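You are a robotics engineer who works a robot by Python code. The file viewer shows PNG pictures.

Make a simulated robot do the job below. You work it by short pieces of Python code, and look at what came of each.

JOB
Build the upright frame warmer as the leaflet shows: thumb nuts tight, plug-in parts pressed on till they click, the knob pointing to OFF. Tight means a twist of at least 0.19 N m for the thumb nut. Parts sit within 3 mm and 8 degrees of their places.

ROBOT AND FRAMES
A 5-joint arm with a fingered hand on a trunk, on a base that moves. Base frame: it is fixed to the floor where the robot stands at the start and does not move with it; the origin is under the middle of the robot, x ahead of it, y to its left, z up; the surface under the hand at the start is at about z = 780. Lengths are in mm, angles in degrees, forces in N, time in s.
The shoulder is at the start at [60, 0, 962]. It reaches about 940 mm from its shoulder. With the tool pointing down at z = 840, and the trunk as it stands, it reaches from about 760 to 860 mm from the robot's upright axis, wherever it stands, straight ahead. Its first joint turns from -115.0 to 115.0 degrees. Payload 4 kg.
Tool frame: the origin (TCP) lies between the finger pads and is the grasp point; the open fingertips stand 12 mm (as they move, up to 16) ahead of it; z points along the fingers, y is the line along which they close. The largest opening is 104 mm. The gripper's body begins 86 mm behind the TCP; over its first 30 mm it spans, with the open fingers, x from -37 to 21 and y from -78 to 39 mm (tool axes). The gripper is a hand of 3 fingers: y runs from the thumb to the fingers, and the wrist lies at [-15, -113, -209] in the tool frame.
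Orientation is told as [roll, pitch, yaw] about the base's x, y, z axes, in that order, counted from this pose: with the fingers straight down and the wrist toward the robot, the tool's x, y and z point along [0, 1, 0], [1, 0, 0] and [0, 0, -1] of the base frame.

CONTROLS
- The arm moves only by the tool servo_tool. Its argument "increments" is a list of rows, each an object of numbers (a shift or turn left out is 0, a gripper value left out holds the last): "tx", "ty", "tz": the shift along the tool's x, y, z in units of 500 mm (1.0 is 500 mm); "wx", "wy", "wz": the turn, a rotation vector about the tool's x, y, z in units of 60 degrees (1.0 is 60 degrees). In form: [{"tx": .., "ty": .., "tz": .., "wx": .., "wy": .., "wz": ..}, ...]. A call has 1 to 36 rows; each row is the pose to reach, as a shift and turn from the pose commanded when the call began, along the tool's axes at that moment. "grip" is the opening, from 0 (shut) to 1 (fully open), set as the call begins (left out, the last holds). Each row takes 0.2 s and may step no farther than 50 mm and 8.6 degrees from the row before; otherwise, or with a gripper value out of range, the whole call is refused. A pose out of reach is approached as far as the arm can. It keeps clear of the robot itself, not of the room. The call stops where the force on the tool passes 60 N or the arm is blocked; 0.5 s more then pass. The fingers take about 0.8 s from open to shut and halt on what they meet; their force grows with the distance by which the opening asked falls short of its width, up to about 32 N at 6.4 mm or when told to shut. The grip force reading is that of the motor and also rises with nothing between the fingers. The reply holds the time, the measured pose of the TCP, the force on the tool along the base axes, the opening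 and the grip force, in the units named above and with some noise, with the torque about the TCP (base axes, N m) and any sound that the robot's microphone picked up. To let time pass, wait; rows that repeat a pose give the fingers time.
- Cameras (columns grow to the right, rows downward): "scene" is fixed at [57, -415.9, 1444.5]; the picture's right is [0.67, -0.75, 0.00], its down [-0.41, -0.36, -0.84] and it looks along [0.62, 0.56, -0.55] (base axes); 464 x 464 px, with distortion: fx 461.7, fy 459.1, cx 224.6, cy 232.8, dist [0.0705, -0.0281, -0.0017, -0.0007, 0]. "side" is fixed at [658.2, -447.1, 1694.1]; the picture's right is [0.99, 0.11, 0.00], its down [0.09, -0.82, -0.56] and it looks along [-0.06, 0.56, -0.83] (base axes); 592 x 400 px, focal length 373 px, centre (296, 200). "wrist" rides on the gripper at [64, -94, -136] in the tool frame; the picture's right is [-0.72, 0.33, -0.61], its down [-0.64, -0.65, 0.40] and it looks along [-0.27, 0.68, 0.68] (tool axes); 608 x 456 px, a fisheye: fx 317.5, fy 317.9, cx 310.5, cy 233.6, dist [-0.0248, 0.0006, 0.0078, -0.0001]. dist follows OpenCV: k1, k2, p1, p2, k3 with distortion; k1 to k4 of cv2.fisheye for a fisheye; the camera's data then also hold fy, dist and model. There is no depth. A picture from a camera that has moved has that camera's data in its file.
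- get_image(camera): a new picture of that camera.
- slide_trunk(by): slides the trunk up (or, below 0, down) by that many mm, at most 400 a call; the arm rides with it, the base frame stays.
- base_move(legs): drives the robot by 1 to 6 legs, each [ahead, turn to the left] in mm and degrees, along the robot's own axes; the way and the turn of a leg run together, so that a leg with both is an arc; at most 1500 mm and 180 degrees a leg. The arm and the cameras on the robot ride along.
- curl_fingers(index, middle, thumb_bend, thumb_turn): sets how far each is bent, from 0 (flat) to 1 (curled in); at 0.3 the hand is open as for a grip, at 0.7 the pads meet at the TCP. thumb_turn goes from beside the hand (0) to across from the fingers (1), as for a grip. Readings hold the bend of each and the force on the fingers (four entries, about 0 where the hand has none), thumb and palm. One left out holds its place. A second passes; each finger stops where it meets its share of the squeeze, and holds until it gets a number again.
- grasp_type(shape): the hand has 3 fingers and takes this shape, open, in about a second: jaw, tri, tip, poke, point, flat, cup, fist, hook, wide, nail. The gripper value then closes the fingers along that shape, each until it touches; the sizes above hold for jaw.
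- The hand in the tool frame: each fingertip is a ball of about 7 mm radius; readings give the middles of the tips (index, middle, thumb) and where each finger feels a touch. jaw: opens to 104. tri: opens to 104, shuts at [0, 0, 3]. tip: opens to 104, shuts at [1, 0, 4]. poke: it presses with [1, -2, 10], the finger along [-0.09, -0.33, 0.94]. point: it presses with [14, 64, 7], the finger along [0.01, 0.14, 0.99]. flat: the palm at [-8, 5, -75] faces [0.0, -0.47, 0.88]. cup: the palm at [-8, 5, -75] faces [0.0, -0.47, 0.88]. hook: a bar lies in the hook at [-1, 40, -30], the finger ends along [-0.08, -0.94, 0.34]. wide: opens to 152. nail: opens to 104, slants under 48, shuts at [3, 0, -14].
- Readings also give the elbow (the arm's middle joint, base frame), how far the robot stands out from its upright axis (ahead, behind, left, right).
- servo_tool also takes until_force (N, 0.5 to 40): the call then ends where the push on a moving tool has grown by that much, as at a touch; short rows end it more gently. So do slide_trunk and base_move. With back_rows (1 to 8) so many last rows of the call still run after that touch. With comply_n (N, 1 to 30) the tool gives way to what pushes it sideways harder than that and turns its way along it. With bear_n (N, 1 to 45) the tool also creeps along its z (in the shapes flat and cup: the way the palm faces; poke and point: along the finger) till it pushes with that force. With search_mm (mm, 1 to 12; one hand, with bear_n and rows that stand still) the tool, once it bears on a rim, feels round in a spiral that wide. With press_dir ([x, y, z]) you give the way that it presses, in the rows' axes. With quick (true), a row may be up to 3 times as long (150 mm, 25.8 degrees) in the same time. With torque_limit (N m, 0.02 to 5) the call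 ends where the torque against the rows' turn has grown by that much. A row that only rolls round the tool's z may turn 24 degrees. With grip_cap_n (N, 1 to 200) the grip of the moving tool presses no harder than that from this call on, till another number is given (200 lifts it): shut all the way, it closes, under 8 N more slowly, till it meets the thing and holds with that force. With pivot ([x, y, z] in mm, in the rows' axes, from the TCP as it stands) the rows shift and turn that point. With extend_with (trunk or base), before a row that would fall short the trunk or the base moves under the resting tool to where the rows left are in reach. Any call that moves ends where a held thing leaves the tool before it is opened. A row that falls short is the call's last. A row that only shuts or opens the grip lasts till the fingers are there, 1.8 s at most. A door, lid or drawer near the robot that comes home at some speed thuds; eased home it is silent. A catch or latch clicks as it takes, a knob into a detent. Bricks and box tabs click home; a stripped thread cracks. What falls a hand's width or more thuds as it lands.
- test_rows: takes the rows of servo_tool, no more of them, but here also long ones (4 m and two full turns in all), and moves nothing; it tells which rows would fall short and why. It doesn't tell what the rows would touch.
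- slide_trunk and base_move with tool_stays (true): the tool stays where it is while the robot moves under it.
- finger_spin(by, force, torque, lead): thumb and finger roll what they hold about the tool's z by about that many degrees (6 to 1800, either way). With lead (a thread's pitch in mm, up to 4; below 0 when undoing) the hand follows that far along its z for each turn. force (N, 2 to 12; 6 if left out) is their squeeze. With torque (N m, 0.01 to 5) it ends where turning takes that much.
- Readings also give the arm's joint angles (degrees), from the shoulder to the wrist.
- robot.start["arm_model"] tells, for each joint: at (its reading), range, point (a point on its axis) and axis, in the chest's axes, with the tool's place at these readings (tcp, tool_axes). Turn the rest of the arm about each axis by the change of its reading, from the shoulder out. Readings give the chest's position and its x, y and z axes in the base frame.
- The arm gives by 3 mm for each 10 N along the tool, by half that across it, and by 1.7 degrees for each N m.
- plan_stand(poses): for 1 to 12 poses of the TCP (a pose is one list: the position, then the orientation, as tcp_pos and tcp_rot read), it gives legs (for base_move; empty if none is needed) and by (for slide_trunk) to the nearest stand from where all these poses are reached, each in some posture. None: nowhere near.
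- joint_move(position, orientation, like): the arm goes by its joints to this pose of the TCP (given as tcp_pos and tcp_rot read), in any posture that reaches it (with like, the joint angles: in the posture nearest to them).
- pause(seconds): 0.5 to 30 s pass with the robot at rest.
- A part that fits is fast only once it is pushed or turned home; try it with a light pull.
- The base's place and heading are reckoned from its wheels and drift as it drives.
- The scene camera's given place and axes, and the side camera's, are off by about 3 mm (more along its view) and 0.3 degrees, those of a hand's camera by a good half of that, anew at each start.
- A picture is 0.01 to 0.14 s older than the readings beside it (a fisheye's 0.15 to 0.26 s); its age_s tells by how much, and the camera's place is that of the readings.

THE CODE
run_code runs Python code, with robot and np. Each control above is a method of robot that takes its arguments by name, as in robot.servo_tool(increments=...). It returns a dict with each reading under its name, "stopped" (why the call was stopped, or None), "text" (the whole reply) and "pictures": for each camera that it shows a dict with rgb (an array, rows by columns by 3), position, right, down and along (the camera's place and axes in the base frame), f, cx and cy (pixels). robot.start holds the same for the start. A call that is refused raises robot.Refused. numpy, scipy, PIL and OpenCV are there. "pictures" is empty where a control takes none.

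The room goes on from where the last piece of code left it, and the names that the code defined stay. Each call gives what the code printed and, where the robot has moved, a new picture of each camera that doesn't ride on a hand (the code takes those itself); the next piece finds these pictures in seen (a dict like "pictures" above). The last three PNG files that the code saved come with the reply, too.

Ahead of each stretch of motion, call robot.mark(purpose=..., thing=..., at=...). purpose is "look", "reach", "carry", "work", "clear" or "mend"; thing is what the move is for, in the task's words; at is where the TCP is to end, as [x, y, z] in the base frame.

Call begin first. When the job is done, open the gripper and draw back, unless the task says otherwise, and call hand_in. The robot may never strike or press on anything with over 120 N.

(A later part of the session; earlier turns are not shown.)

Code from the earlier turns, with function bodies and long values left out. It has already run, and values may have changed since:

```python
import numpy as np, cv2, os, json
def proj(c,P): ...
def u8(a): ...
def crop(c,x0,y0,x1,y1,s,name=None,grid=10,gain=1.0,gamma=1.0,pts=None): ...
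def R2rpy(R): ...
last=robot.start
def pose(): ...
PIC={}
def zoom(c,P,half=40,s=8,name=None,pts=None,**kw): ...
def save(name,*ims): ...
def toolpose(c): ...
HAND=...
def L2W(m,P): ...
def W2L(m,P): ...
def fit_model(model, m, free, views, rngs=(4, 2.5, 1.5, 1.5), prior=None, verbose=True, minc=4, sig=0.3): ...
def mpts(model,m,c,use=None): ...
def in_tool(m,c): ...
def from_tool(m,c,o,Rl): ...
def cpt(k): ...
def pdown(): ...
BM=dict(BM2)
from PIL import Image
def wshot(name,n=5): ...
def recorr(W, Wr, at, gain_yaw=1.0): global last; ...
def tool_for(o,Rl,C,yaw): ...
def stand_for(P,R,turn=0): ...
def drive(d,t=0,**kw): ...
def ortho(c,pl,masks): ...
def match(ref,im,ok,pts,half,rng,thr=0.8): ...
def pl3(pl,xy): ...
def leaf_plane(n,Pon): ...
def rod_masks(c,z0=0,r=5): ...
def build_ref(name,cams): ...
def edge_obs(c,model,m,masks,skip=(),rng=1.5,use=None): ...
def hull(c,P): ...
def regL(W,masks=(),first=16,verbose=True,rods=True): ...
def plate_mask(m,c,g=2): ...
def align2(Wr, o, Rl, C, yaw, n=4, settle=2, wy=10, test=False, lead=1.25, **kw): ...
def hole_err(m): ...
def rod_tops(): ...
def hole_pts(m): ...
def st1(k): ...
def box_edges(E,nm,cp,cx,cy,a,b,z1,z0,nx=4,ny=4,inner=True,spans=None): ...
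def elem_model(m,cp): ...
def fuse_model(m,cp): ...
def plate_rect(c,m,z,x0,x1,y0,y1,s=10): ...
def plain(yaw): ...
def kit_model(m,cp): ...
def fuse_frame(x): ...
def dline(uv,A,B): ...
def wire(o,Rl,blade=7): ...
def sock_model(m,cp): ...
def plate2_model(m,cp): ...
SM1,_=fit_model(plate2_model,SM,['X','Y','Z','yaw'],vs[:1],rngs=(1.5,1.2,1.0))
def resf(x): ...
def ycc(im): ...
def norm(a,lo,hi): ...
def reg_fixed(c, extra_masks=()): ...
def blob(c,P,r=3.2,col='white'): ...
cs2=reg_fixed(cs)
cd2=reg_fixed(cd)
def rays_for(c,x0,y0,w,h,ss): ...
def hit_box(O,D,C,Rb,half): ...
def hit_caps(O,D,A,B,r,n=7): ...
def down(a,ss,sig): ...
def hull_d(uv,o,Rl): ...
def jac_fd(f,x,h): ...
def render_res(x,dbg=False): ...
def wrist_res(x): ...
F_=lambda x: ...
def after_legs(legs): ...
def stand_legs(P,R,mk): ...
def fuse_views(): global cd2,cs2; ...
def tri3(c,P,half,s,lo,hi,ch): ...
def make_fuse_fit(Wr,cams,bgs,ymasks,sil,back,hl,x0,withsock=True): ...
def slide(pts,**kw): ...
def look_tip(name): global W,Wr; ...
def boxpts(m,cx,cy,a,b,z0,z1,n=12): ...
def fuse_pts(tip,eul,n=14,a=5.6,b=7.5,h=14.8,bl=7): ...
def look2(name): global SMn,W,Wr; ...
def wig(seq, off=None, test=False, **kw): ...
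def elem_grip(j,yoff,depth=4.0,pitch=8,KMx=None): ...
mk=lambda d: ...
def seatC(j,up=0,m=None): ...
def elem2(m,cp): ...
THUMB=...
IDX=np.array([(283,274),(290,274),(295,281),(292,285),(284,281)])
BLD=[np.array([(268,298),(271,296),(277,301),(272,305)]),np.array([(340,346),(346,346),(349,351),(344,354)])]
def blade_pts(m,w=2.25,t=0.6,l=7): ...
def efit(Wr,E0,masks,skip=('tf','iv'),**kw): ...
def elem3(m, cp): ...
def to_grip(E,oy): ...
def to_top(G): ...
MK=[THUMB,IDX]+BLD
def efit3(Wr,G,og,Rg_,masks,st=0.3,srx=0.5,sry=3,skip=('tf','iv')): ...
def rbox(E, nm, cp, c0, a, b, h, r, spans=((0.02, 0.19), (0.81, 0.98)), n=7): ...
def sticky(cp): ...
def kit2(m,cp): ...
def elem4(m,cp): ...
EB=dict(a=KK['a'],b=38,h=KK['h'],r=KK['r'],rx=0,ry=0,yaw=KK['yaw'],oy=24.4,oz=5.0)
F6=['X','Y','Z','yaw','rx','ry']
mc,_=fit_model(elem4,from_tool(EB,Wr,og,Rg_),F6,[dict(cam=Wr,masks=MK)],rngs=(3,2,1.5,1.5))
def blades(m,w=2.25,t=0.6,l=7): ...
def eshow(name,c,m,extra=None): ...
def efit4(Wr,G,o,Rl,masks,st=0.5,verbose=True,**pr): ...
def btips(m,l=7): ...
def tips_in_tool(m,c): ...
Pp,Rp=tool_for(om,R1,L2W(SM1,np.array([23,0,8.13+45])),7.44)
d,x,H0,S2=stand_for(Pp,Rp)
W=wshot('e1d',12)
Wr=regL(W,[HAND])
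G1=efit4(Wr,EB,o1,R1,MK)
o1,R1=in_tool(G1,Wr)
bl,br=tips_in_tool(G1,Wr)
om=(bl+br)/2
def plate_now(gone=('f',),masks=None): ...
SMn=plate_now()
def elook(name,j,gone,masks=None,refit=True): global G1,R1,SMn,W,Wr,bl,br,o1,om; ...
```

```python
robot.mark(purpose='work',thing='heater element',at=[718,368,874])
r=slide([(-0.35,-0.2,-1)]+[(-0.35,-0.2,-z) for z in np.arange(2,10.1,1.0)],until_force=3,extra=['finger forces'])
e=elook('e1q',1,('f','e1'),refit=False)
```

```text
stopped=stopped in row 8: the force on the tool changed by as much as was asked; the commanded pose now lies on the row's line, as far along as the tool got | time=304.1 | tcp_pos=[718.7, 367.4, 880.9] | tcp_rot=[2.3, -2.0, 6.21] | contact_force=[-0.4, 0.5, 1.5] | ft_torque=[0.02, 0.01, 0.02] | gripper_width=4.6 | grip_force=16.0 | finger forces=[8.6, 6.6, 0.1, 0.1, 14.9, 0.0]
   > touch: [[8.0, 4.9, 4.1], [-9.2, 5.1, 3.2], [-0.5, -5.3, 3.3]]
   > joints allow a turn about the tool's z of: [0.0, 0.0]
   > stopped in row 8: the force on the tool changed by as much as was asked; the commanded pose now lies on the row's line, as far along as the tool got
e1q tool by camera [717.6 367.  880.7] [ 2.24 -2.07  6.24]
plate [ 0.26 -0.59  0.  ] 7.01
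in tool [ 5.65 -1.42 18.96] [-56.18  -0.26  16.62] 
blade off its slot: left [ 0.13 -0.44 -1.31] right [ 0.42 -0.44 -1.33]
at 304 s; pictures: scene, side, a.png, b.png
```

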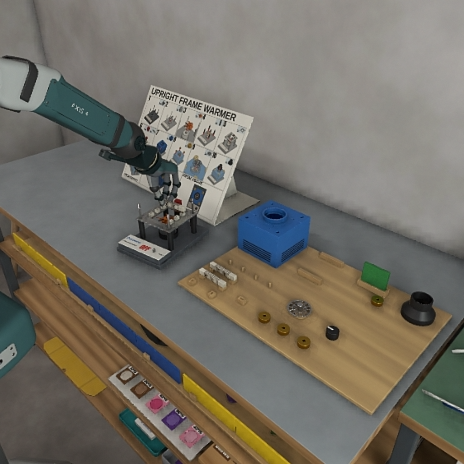

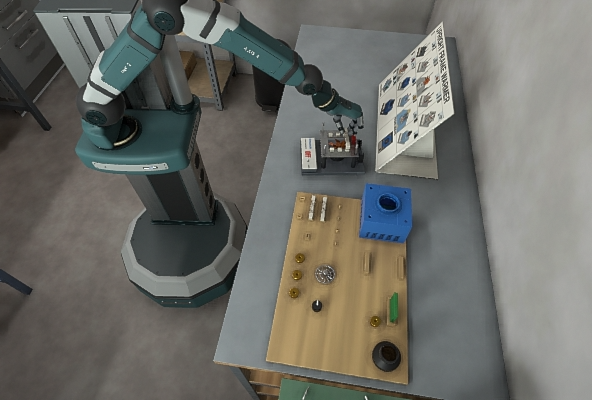

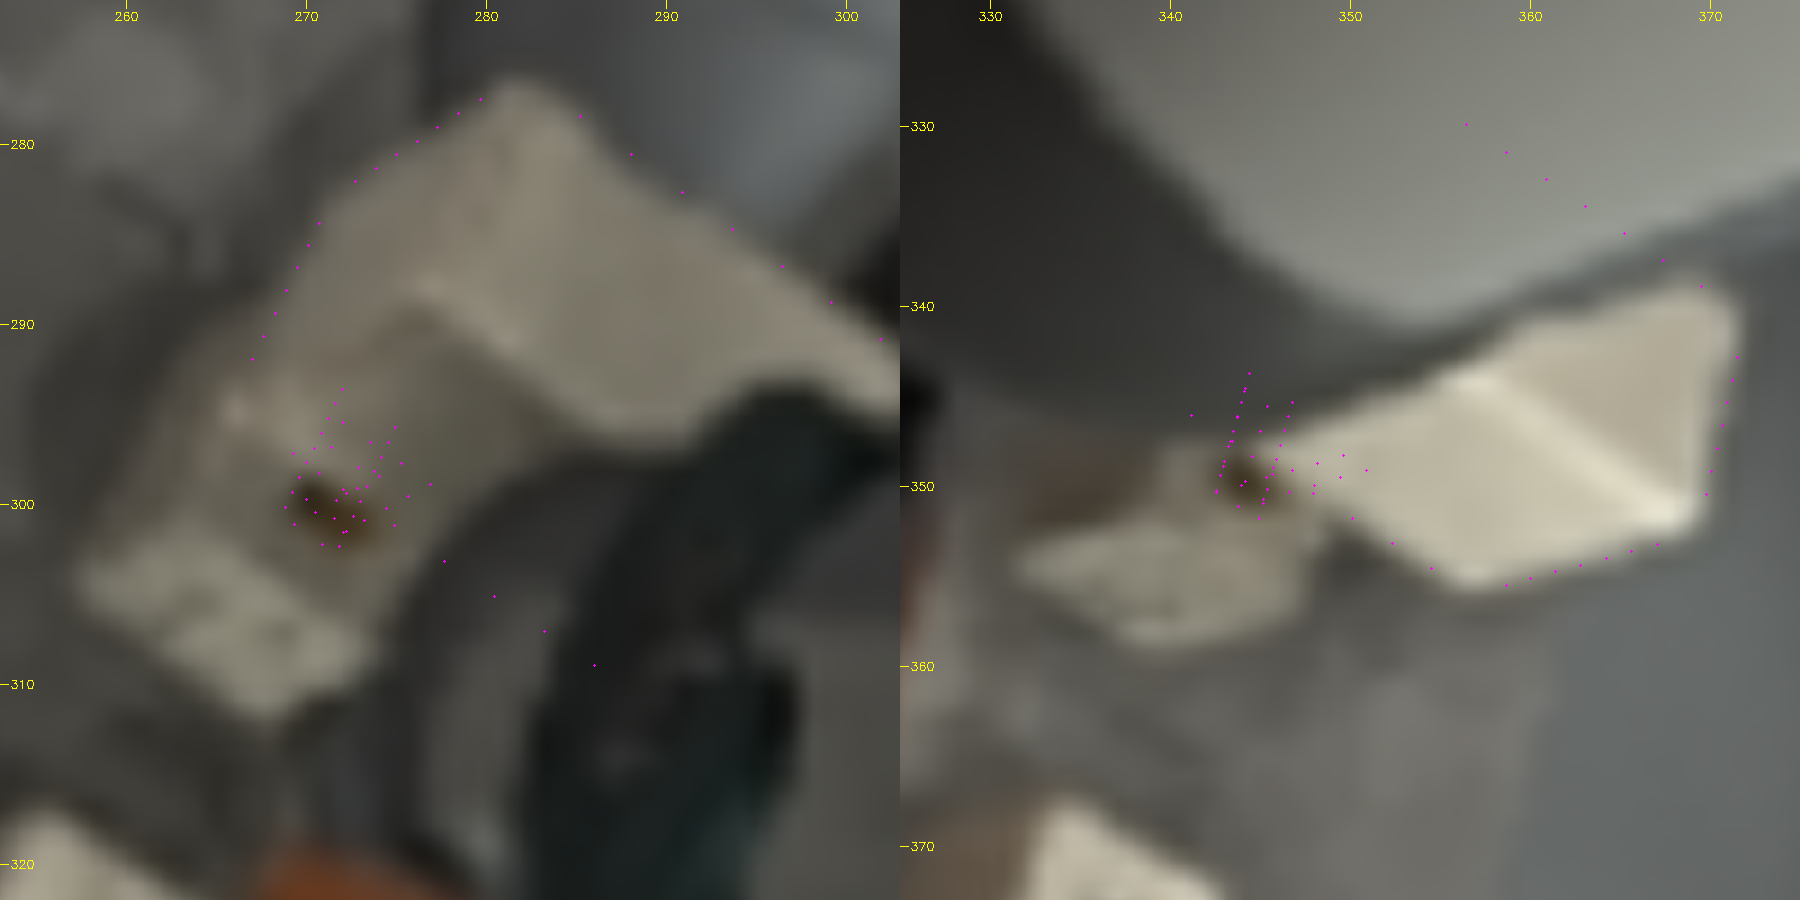

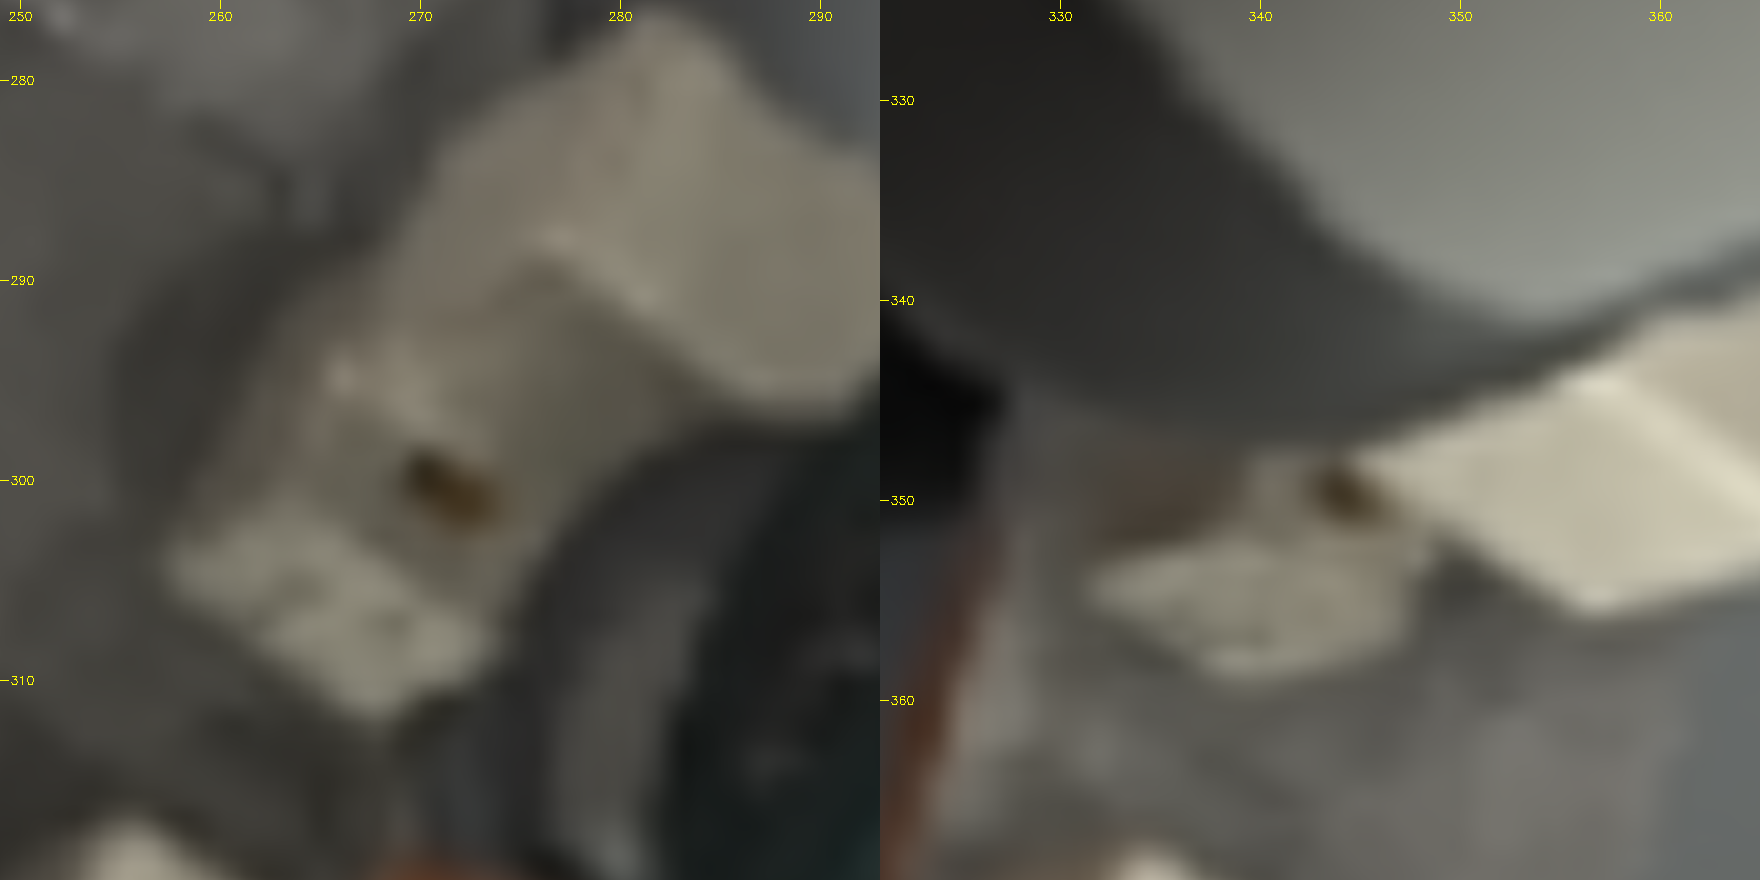

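```python
r=slide([(-0.15,0.25,0),(-0.3,0.5,0),(-0.45,0.75,0),(-0.45,0.75,0),(-0.45,0.75,0),(-0.45,0.75,0)],bear_n=3,press_dir=pdown(),extra=['finger forces'])
e=elook('e1r',1,('f','e1'),refit=False)
```

```text
stopped=None | time=305.4 | tcp_pos=[718.5, 366.6, 879.2] | tcp_rot=[2.3, -2.2, 6.31] | contact_force=[1.5, 0.3, 2.2] | ft_torque=[-0.02, -0.01, -0.01] | gripper_width=4.6 | grip_force=15.7 | finger forces=[8.9, 6.8, 0.0, 0.0, 14.9, 0.0]
   > mean force: [0.78, -0.78, 2.63]
   > touch: [[7.5, 5.4, 4.5], [-8.7, 4.5, 3.3], [0.5, -4.9, 2.7]]
   > joints allow a turn about the tool's z of: [0.0, 0.0]
e1r tool by camera [718.5 366.  879.8] [ 2.29 -2.1   6.2 ]
plate [-0.18 -0.4   0.  ] 7.12
in tool [ 5.65 -1.42 18.96] [-56.18  -0.26  16.62] 
blade off its slot: left [-0.47 -0.56 -1.44] right [-0.3  -0.56 -1.49]
at 305 s; pictures: scene, side, a.png, b.png
```

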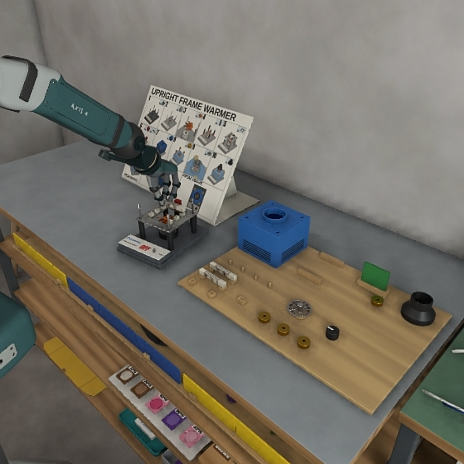

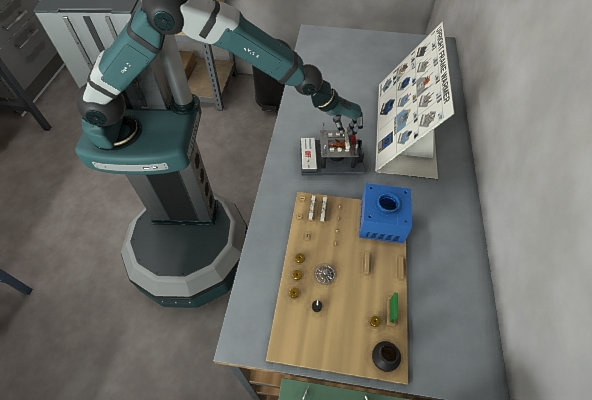

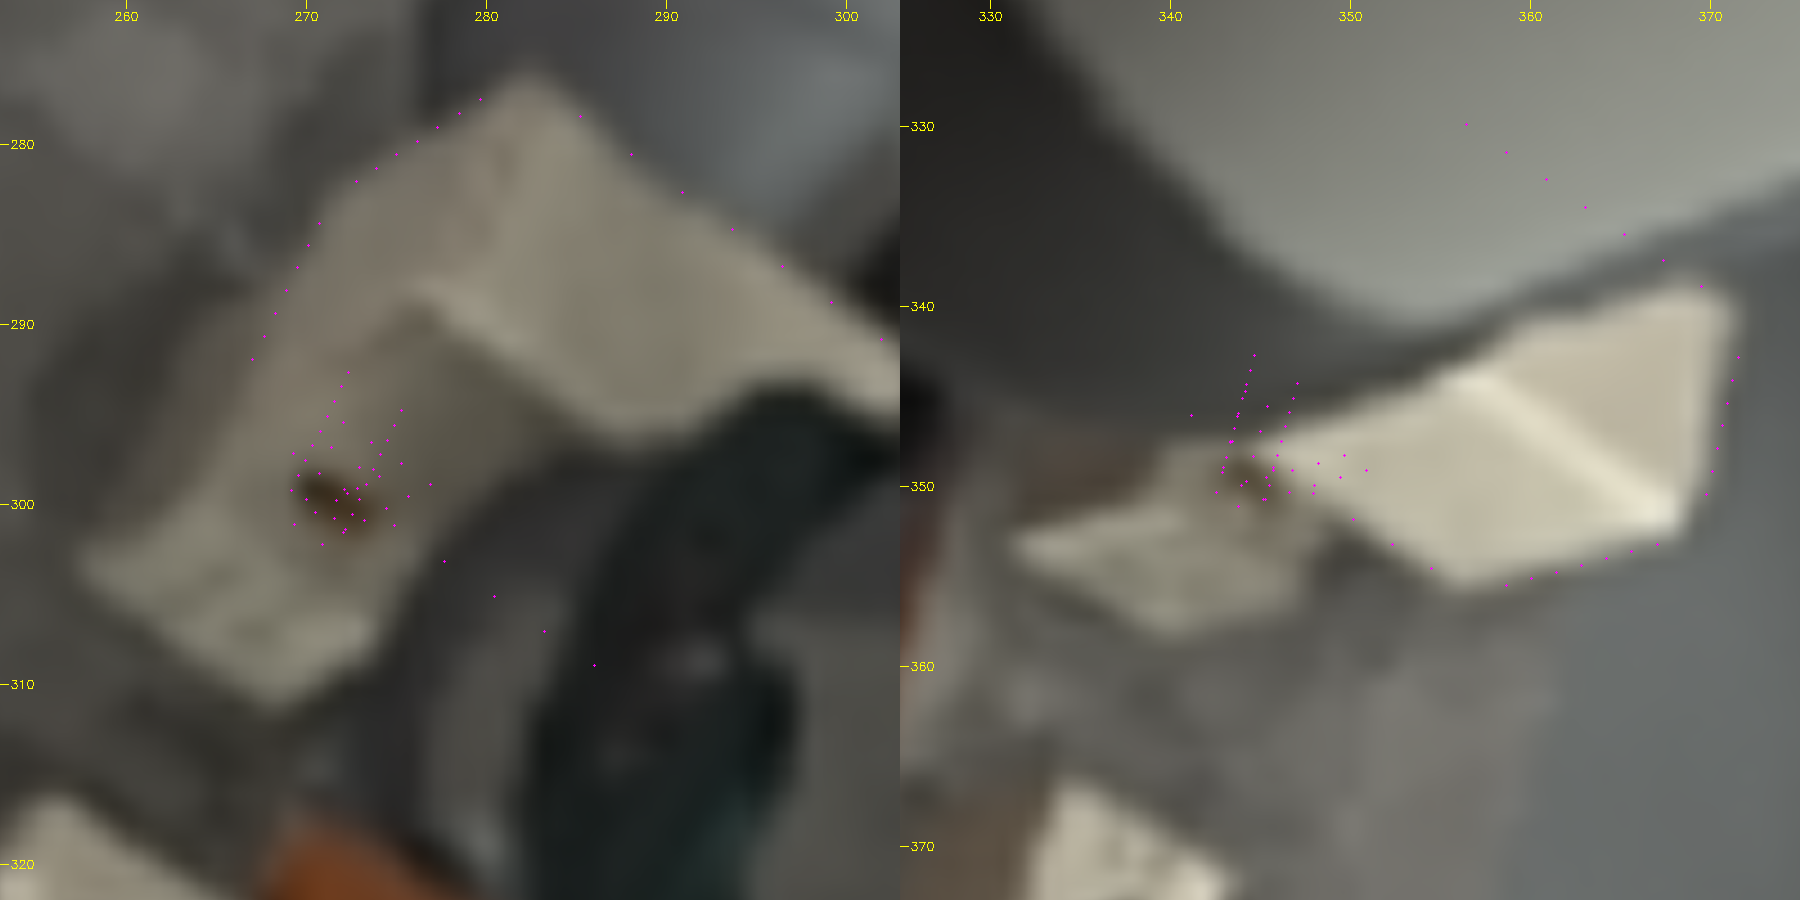

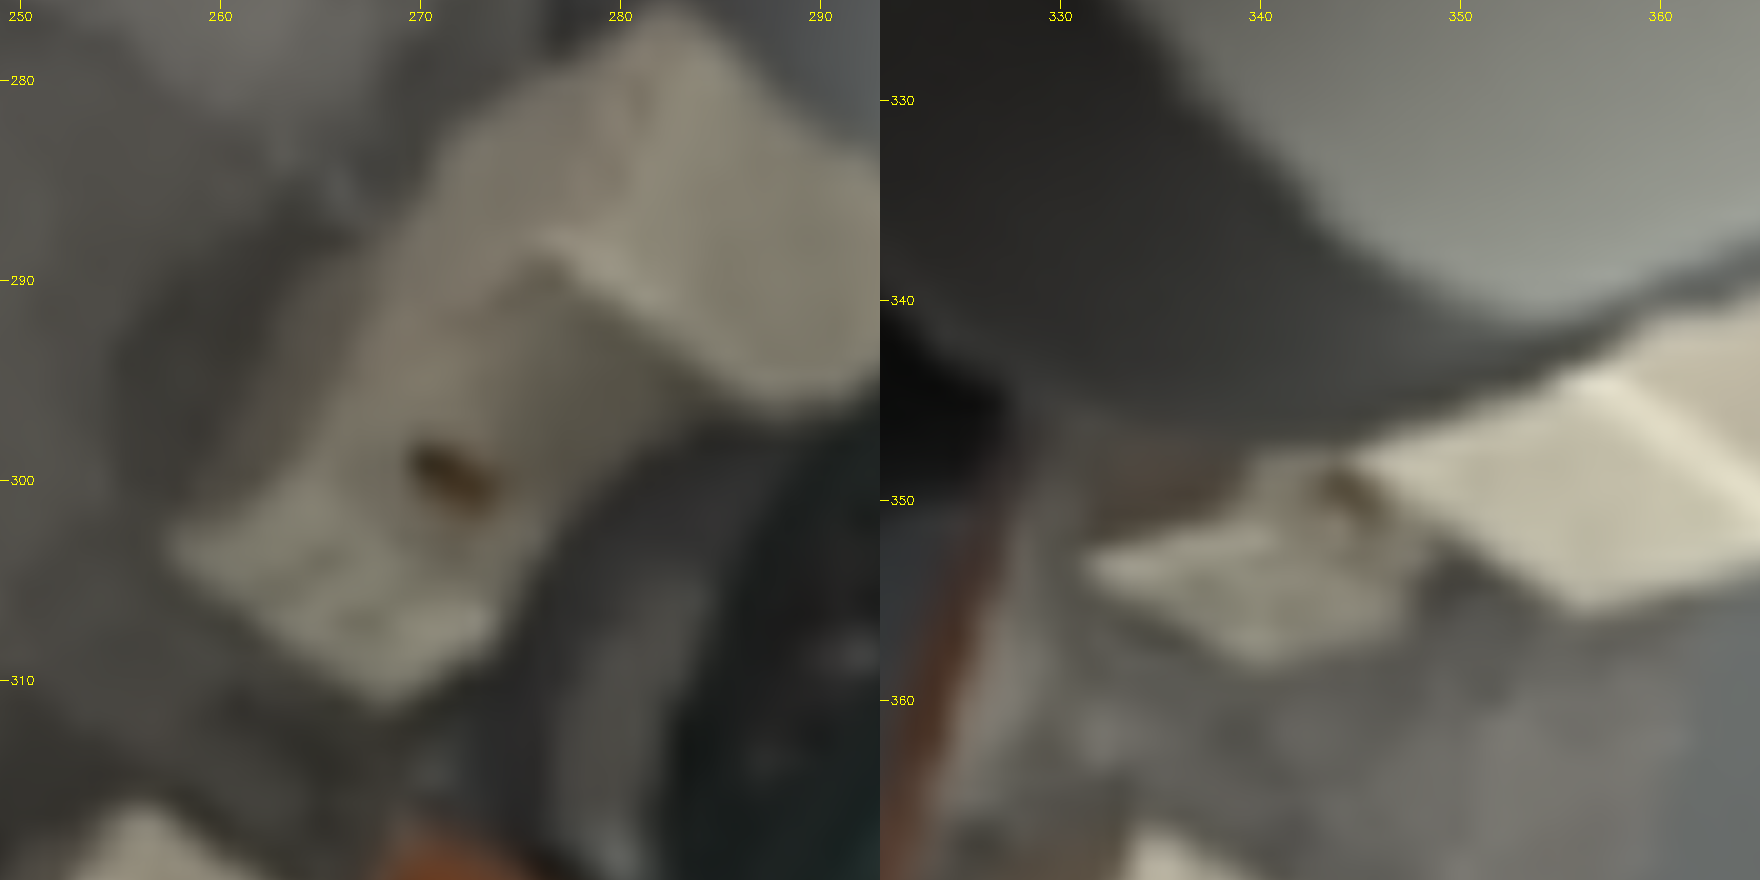

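```python
r=slide([(0.2,0.3,0),(0.4,0.6,0),(0.5,0.9,0),(0.5,1.2,0),(0.5,1.5,0),(0.5,1.8,0),(0.5,1.8,0),(0.5,1.8,0),(0.5,1.8,0)],bear_n=2,press_dir=pdown(),extra=['finger forces'])
e=elook('e1s',1,('f','e1'),refit=False)
```

```text
stopped=None | time=307.4 | tcp_pos=[718.1, 368.4, 879.0] | tcp_rot=[2.4, -2.1, 6.31] | contact_force=[-0.6, -2.3, 2.5] | ft_torque=[-0.02, 0.05, -0.05] | gripper_width=5.2 | grip_force=15.4 | finger forces=[9.0, 5.9, 0.0, 0.0, 15.3, 0.0]
   > mean force: [0.24, -2.05, 1.54]
   > touch: [[9.2, 4.8, 3.7], [-8.1, 4.9, 2.9], [0.2, -4.4, 2.8]]
   > joints allow a turn about the tool's z of: [0.0, 0.0]
e1s tool by camera [718.1 368.6 880.1] [ 2.35 -2.02  6.34]
plate [0.24 0.33 0.  ] 7.69
in tool [ 5.65 -1.42 18.96] [-56.18  -0.26  16.62] 
blade off its slot: left [-0.35 -0.69 -1.53] right [-0.76 -0.69 -1.62]
at 307 s; pictures: scene, side, a.png, b.png
```

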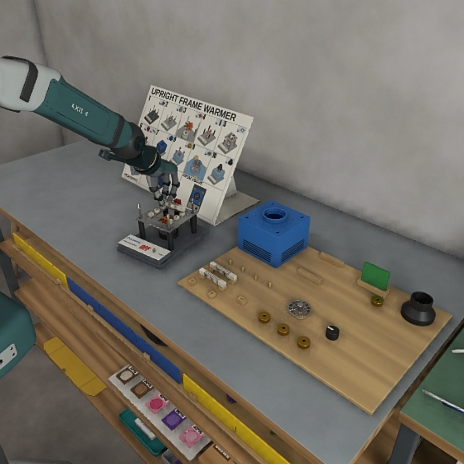

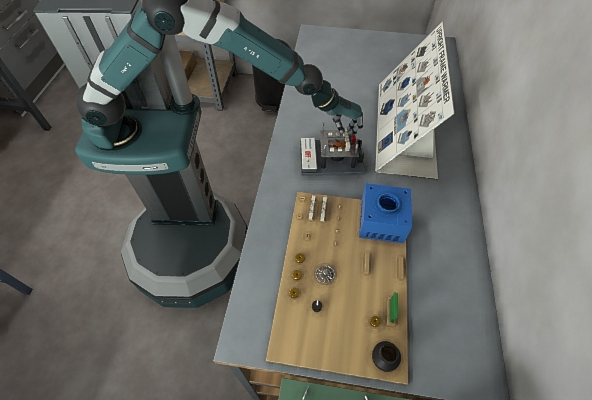

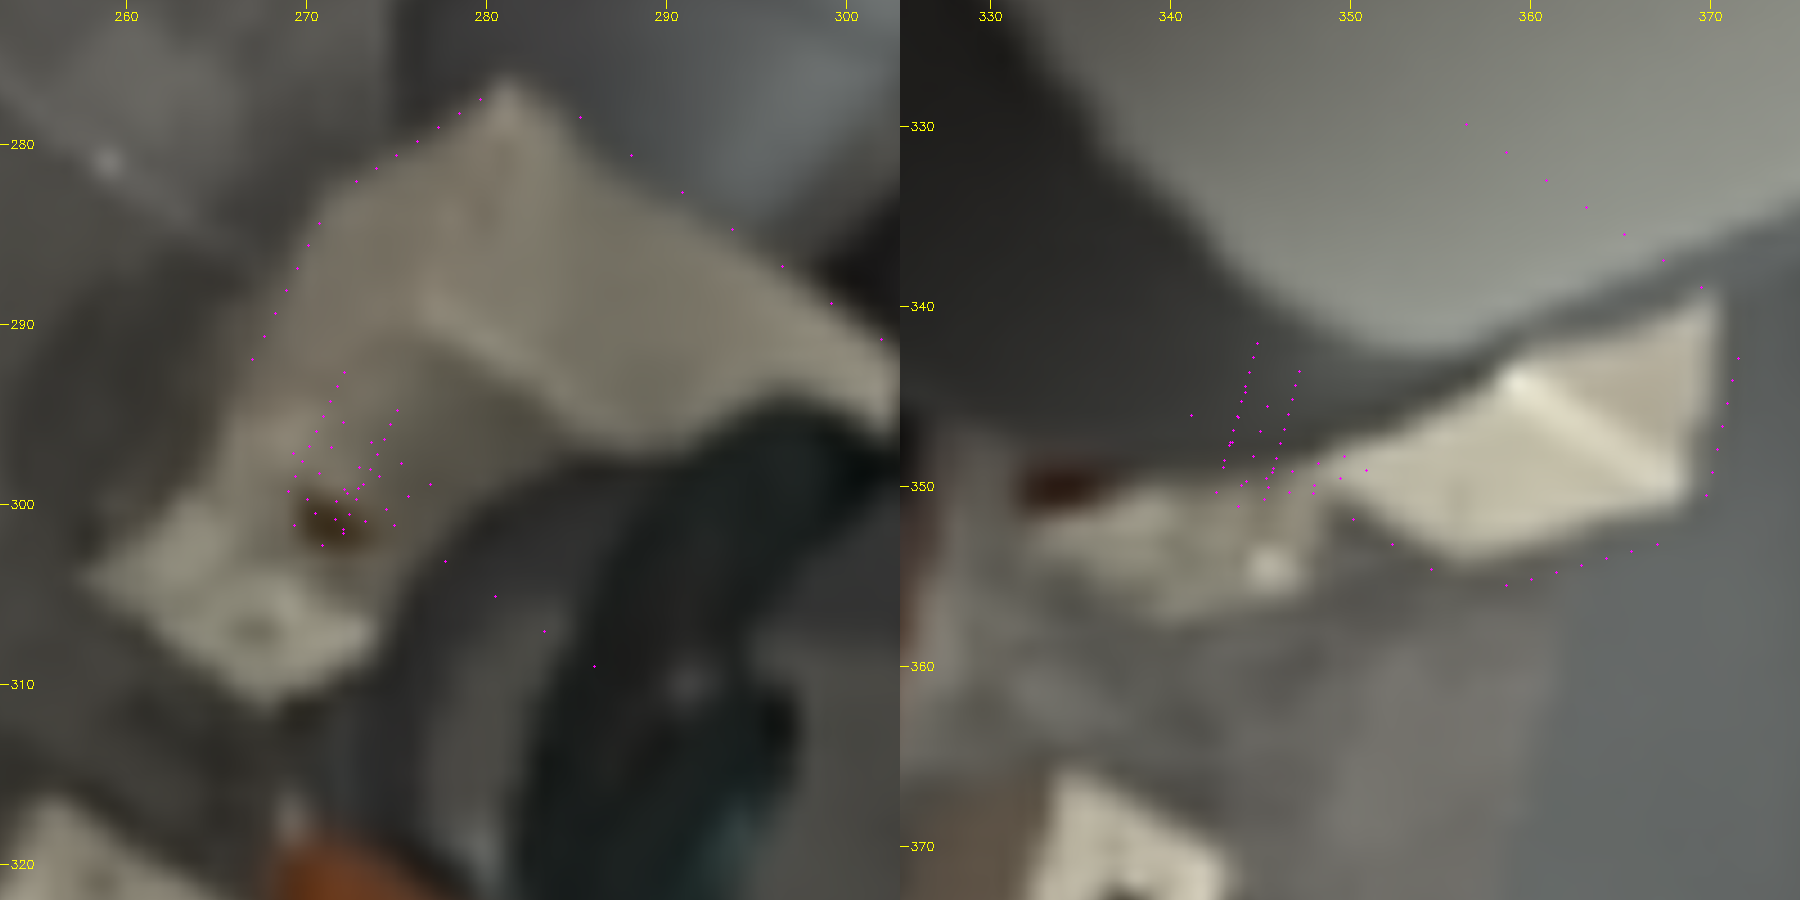

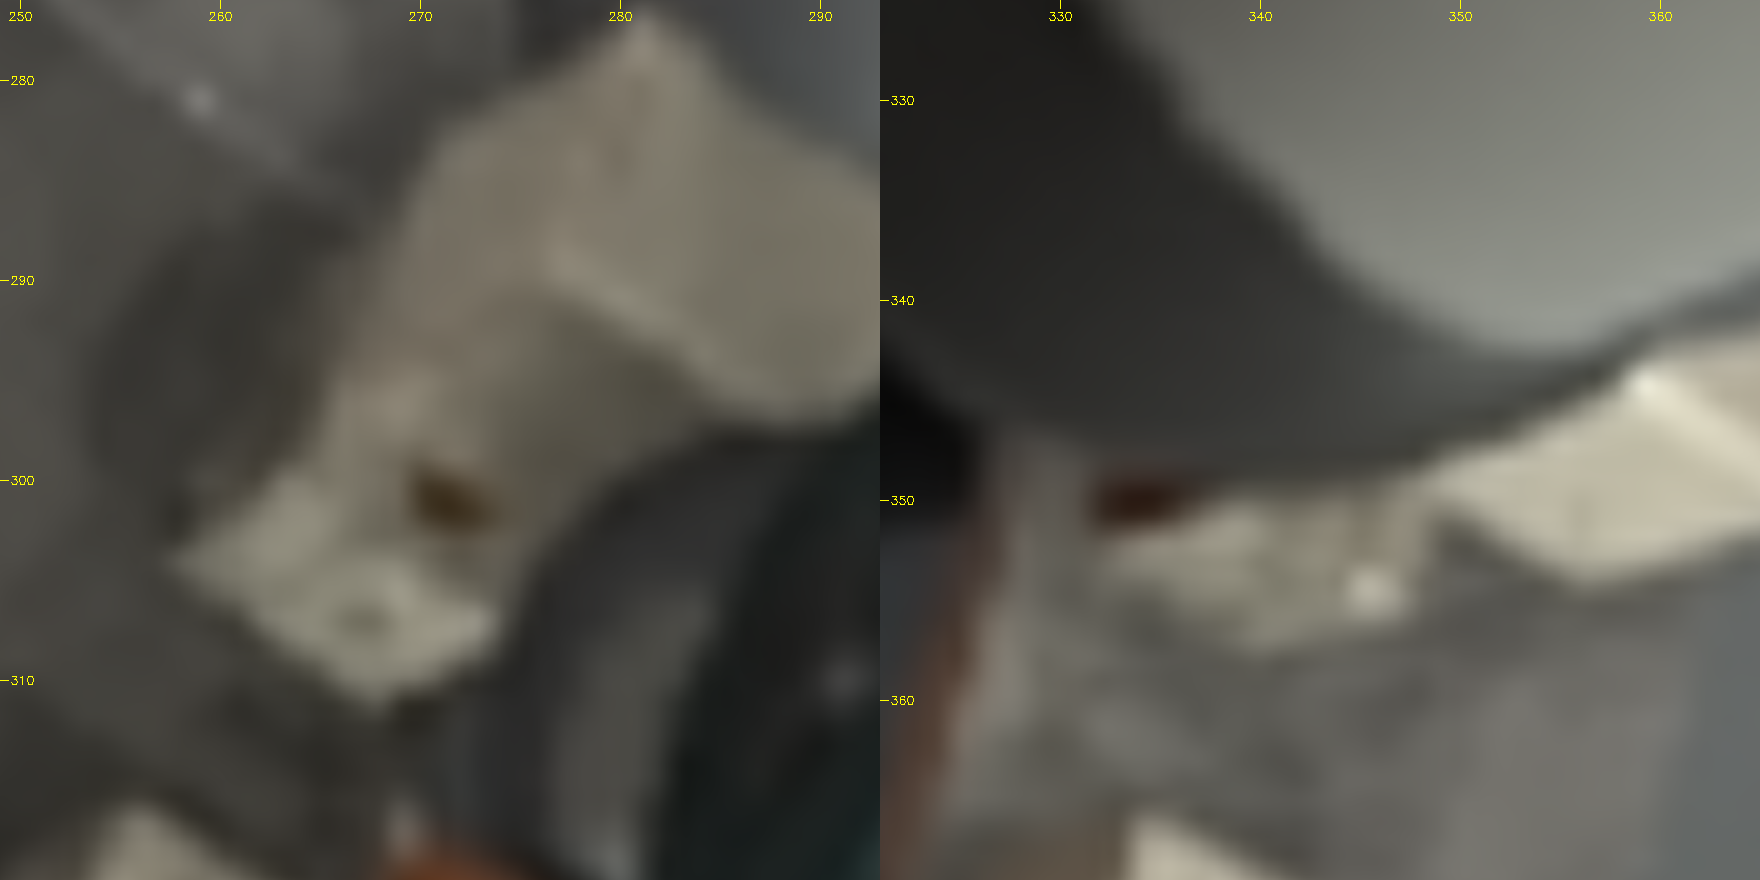

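```python
TH2=THUMB.copy().astype(float); TH2[10:,1]+=1.8
MK2=[THUMB,TH2,IDX]+BLD
for k in ('e1p','e1q','e1r','e1s'):
    c=regL(PIC[k],[HAND],first=8,verbose=False)
    S_,_=fit_model(plate2_model,dict(SM1,gone=('f','e1')),['X','Y','yaw'],[dict(cam=c,use=['w'],masks=[HAND])],rngs=(2.5,1.5,1.5),verbose=False)
    G=efit4(c,EB,o1,R1,MK2,st=0.5,ry=3,rx=2,verbose=False)
    print(k,'grip',W2L(S_,np.array([G['X'],G['Y'],G['Z']])).round(2),'rx,ry,yaw',round(G['rx'],2),round(G['ry'],2),round(G['yaw']-S_['yaw'],2),'blades',[(W2L(S_,b)-[23,s*30.94,8.13]).round(2) for b,s in zip(btips(G),(1,-1))],'tool',W2L(BM,toolpose(c)[0]).round(2))
save('a.png',crop(PIC['e1p'],235,200,355,320,8,gain=1.5),crop(PIC['e1s'],235,200,355,320,8,gain=1.5))
fuse_views(); Pt=pose()[0]
save('b.png',zoom(cs2,Pt+[10,0,0],25,18,gain=1.4),zoom(cd2,Pt+[10,0,0],20,22,gain=1.4))
print(last['fingertips'],last['bend'])
```

```text
e1p grip [23.07 24.6  24.9 ] rx,ry,yaw 0.01 -0.49 0.37 blades [array([0.15, 0.2 , 2.49]), array([0.55, 0.2 , 2.48])] tool [23.91 24.23 87.19]
e1q grip [23.06 23.94 21.08] rx,ry,yaw 0.35 0.19 0.49 blades [array([-0.04, -0.37, -1.29]), array([ 0.48, -0.37, -1.67])] tool [23.95 23.69 83.36]
e1r grip [22.53 23.81 21.02] rx,ry,yaw 0.88 0.13 0.52 blades [array([-0.57, -0.38, -1.29]), array([-0.01, -0.37, -2.24])] tool [22.82 23.8  83.23]
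e1s grip [22.44 23.76 20.77] rx,ry,yaw 1.15 0.06 1.32 blades [array([-0.73, -0.36, -1.51]), array([ 0.7 , -0.33, -2.75])] tool [23.09 24.61 83.14]
[[8.8, 8.3, 4.0], [-7.0, 10.0, 3.7], [-0.3, -9.9, 2.0]] [0.68, 0.68, 0.67, 1.0]
at 307 s; pictures: a.png, b.png
```

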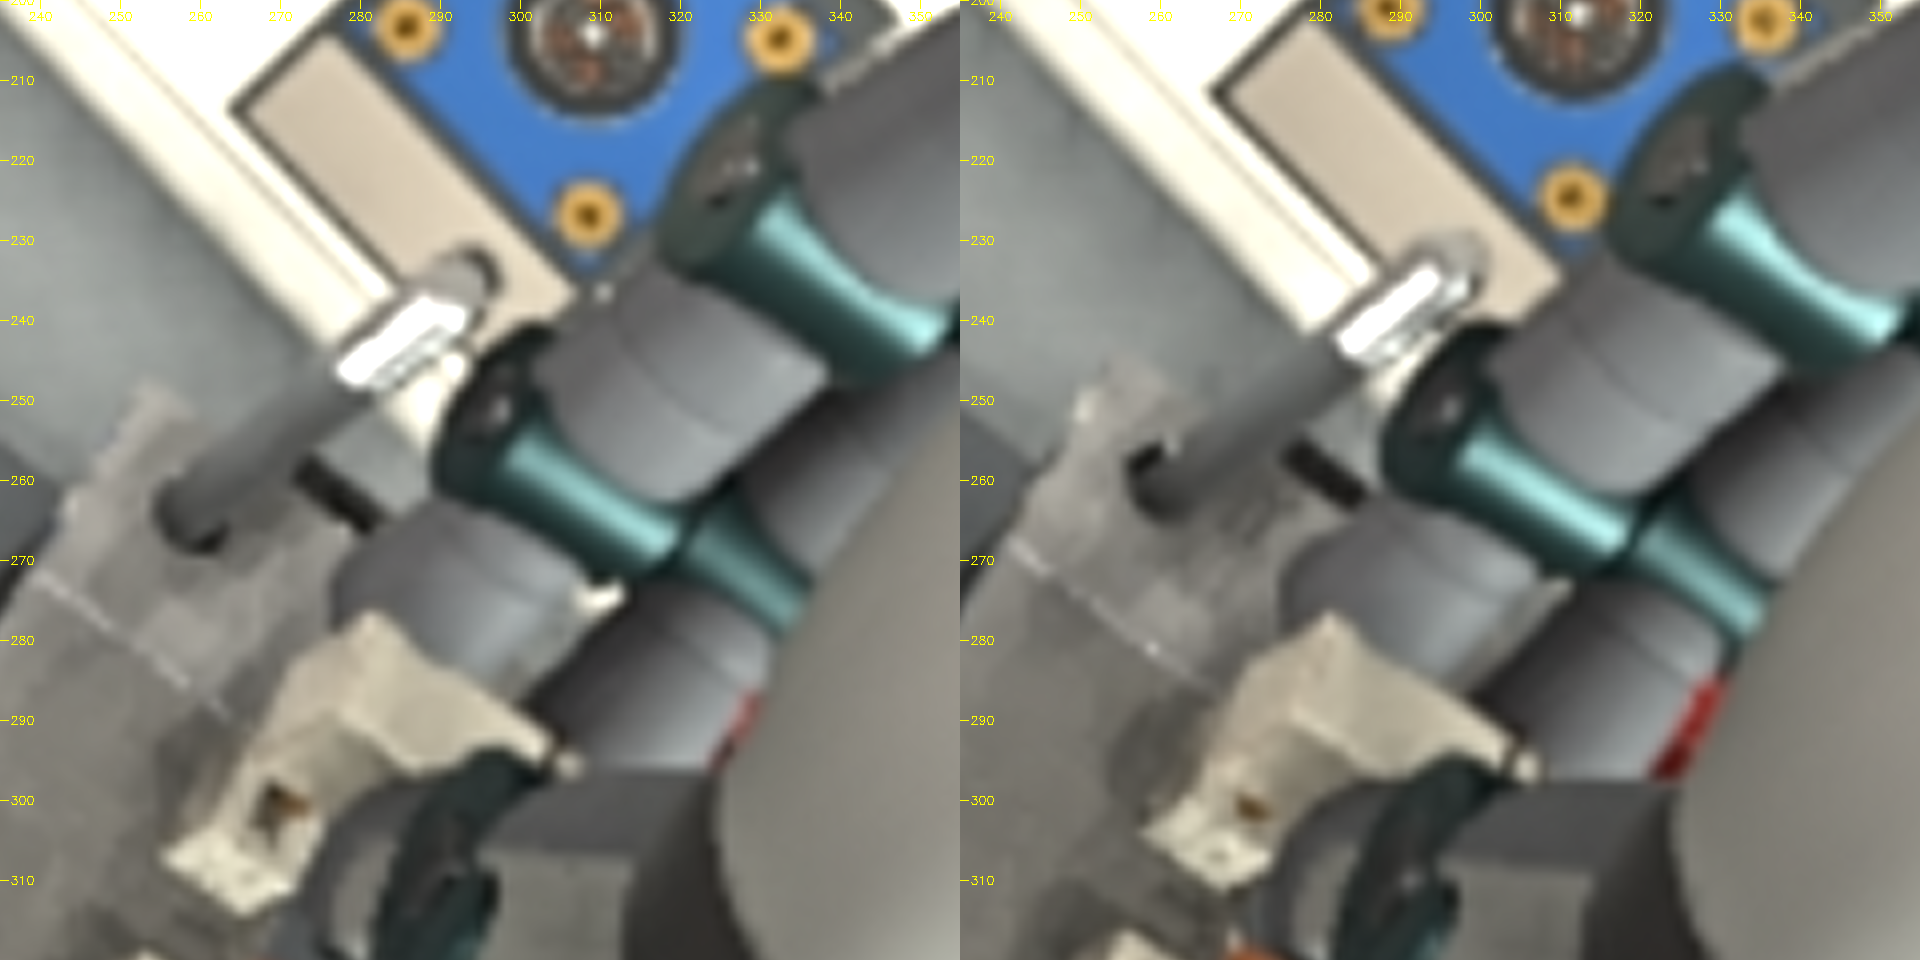

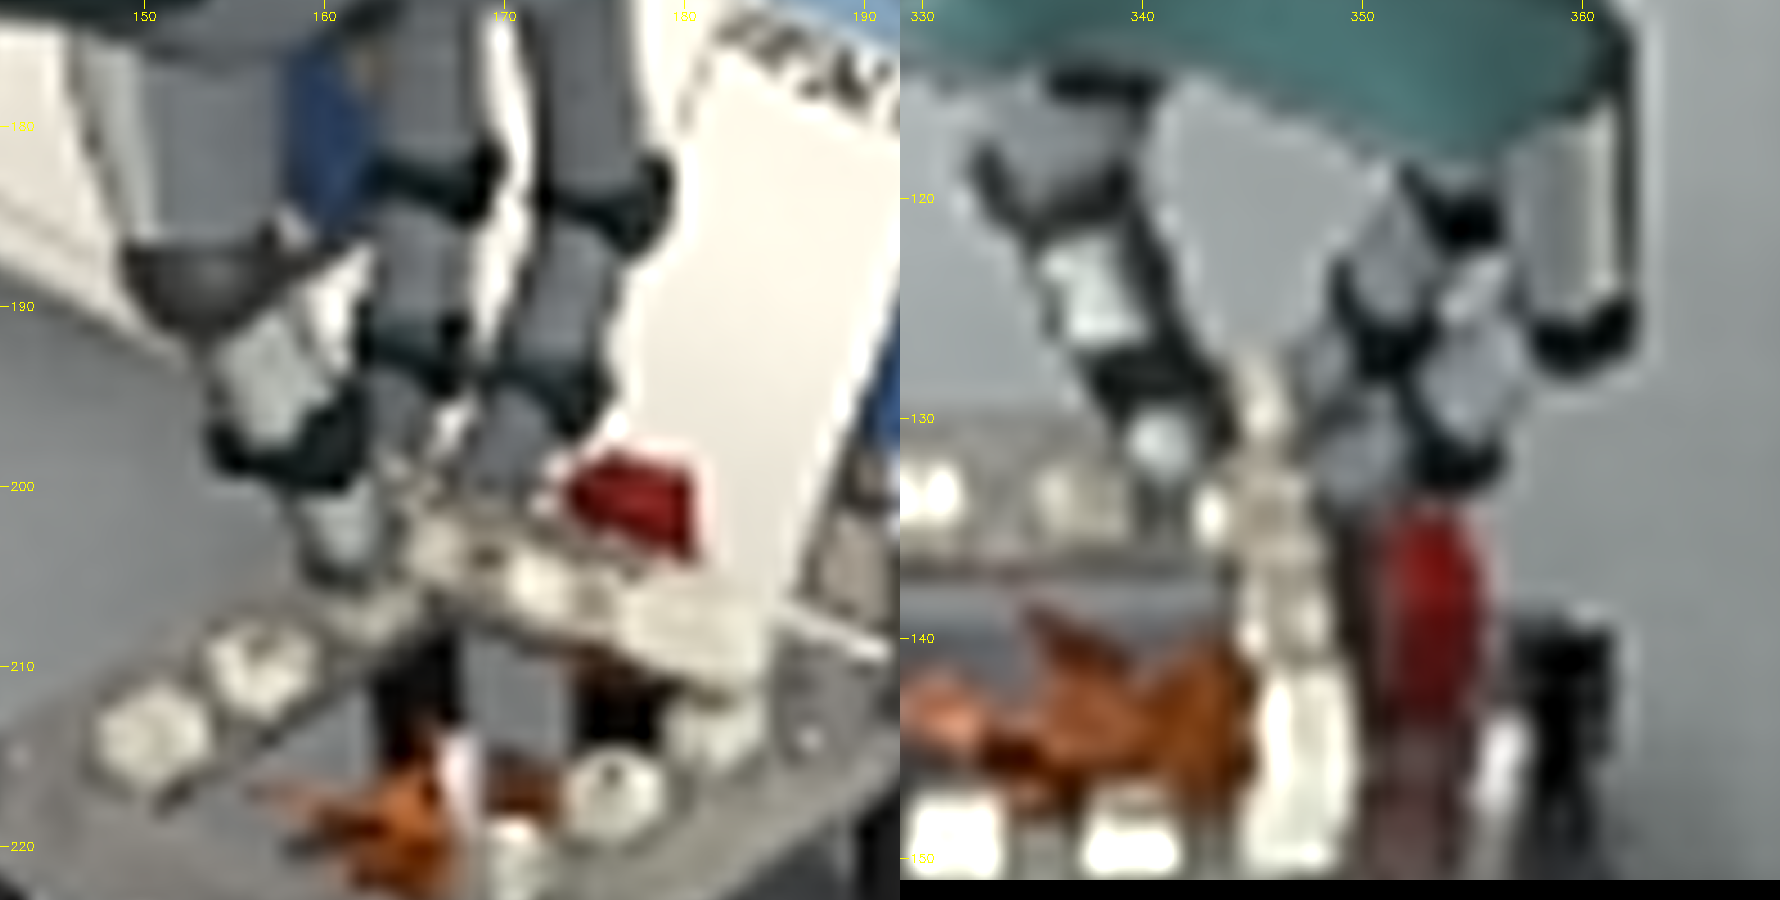

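```python
def shift_of(A,B,box,rng=4):
    x0,y0,x1,y1=box; a=np.asarray(A['rgb'],np.float32); b=np.asarray(B['rgb'],np.float32); s=8
    ta=cv2.resize(a[y0:y1,x0:x1],None,fx=s,fy=s,interpolation=cv2.INTER_CUBIC); tb=cv2.resize(b[y0-rng:y1+rng,x0-rng:x1+rng],None,fx=s,fy=s,interpolation=cv2.INTER_CUBIC)
    r=cv2.matchTemplate(tb,ta,cv2.TM_CCOEFF_NORMED); _,mx,_,l=cv2.minMaxLoc(r); return (l[0]/s-rng,l[1]/s-rng)
B=dict(idx_dip=(293,246,314,268),idx_pip=(322,215,345,240),mid_dip=(320,262,333,280),thumb=(278,304,300,322),thumbbase=(308,300,335,325),palm=(400,225,440,300))
for k in ('e1c','e1d','e1q','e1r','e1s'): print(k,{n:shift_of(PIC['e1p'],PIC[k],b) for n,b in B.items()})
print(last['text'])
```

```text
e1c {'idx_dip': (0.0, -0.125), 'idx_pip': (0.0, -0.125), 'mid_dip': (0.125, 0.0), 'thumb': (0.0, 0.0), 'thumbbase': (0.0, -0.125), 'palm': (0.0, 0.0)}
e1d {'idx_dip': (0.375, 0.125), 'idx_pip': (0.125, 0.0), 'mid_dip': (0.125, 0.0), 'thumb': (0.0, 0.0), 'thumbbase': (0.0, -0.125), 'palm': (0.0, 0.0)}
e1q {'idx_dip': (0.0, 0.125), 'idx_pip': (0.0, 0.0), 'mid_dip': (0.125, 0.125), 'thumb': (0.125, 0.125), 'thumbbase': (0.0, 0.0), 'palm': (0.0, 0.0)}
e1r {'idx_dip': (0.125, 0.125), 'idx_pip': (0.0, 0.0), 'mid_dip': (0.125, 0.0), 'thumb': (0.125, 0.125), 'thumbbase': (0.0, 0.0), 'palm': (0.0, 0.0)}
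e1s {'idx_dip': (-1.125, -0.5), 'idx_pip': (-0.75, -0.75), 'mid_dip': (-1.375, -0.375), 'thumb': (0.0, 0.875), 'thumbbase': (-0.25, 1.5), 'palm': (0.125, -0.25)}
time: 307.4
tcp_pos: [717.6, 374.5, 879.0]
tcp_rot: [2.4, -2.1, 6.7]
contact_force: [-0.6, -2.3, 2.5]
mean force: [0.24, -2.05, 1.54]
ft_torque: [-0.02, 0.05, -0.05]
gripper_width: 5.2
grip_force: 15.4
shape: tri
bend: [0.68, 0.68, 0.67, 1.0]
finger forces: [9.0, 5.9, 0.0, 0.0, 15.3, 0.0]
fingertips: [[8.8, 8.3, 4.0], [-7.0, 10.0, 3.7], [-0.3, -9.9, 2.0]]
touch: [[9.2, 4.8, 3.7], [-8.1, 4.9, 2.9], [0.2, -4.4, 2.8]]
joint angles: [-94.3, 38.5, 0.0, 90.0, 0.0, 12.4, 3.8]
elbow: [305.0, 287.4, 1272.8]
joints allow a turn about the tool's z of: [0.0, 0.0]
trunk travel left (down, up): [-546.0, 444.0]
robot x, y, heading: [61.6, 308.5, -84.6]
stands out: [286.0, 286.0, 710.0, 326.0]
chest position: [60.8, 306.2, 1031.8]
chest axes: [[0.094, -0.9956, -0.0003], [0.9956, 0.094, 0.0], [0.0001, -0.0003, 1.0]]
at 307 s; pictures: none, as the robot has not moved
```

```python
r=slide([(0.3,-0.3,0),(0.6,-0.6,0),(0.9,-0.8,0),(1.2,-0.8,0),(1.2,-0.8,0),(1.2,-0.8,0),(1.2,-0.8,0)],bear_n=2.5,press_dir=pdown(),extra=['finger forces','fingertips'])
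def estate(name,j,gone):
    global W,Wr,SMn,G
    W=wshot(name,10); Wr=regL(W,[HAND],first=8,verbose=False); SMn=plate_now(gone)
    G=efit4(Wr,EB,o1,R1,MK2,st=0.5,ry=3,rx=2,verbose=False)
    print('grip',W2L(SMn,np.array([G['X'],G['Y'],G['Z']])).round(2),'rx,ry,yaw',round(G['rx'],2),round(G['ry'],2),round(G['yaw']-SMn['yaw'],2),'blades',[(W2L(SMn,b)-[23*j,s*30.94,8.13]).round(2) for b,s in zip(btips(G),(1,-1))])
    save('a.png',crop(Wr,235,255,385,375,10,gain=1.2,pts=mpts(elem4,G,Wr)))
estate('e1t',1,('f','e1'))
```

```text
stopped=None | time=309.0 | tcp_pos=[718.9, 368.7, 879.6] | tcp_rot=[2.3, -2.0, 6.31] | contact_force=[0.3, -1.1, 2.3] | ft_torque=[0.0, 0.0, -0.01] | gripper_width=4.8 | grip_force=15.8 | finger forces=[8.3, 6.5, 0.0, 0.0, 15.3, 0.0] | fingertips=[[8.8, 8.3, 4.0], [-8.2, 9.5, 3.6], [-0.5, -11.1, 2.5]]
   > mean force: [-0.81, -1.37, 1.69]
   > touch: [[9.5, 3.6, 3.6], [-8.2, 4.8, 2.9], [1.2, -5.9, 2.7]]
   > joints allow a turn about the tool's z of: [0.0, 0.0]
e1t tool by camera [718.3 367.2 880.6] [ 2.35 -2.01  6.21]
plate [0.51 0.37 0.  ] 7.52
grip [23.22 23.66 20.38] rx,ry,yaw 1.25 0.78 0.82 blades [array([-0.07, -0.44, -1.88]), array([ 0.79, -0.42, -3.23])]
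at 309 s; pictures: scene, side, a.png
```

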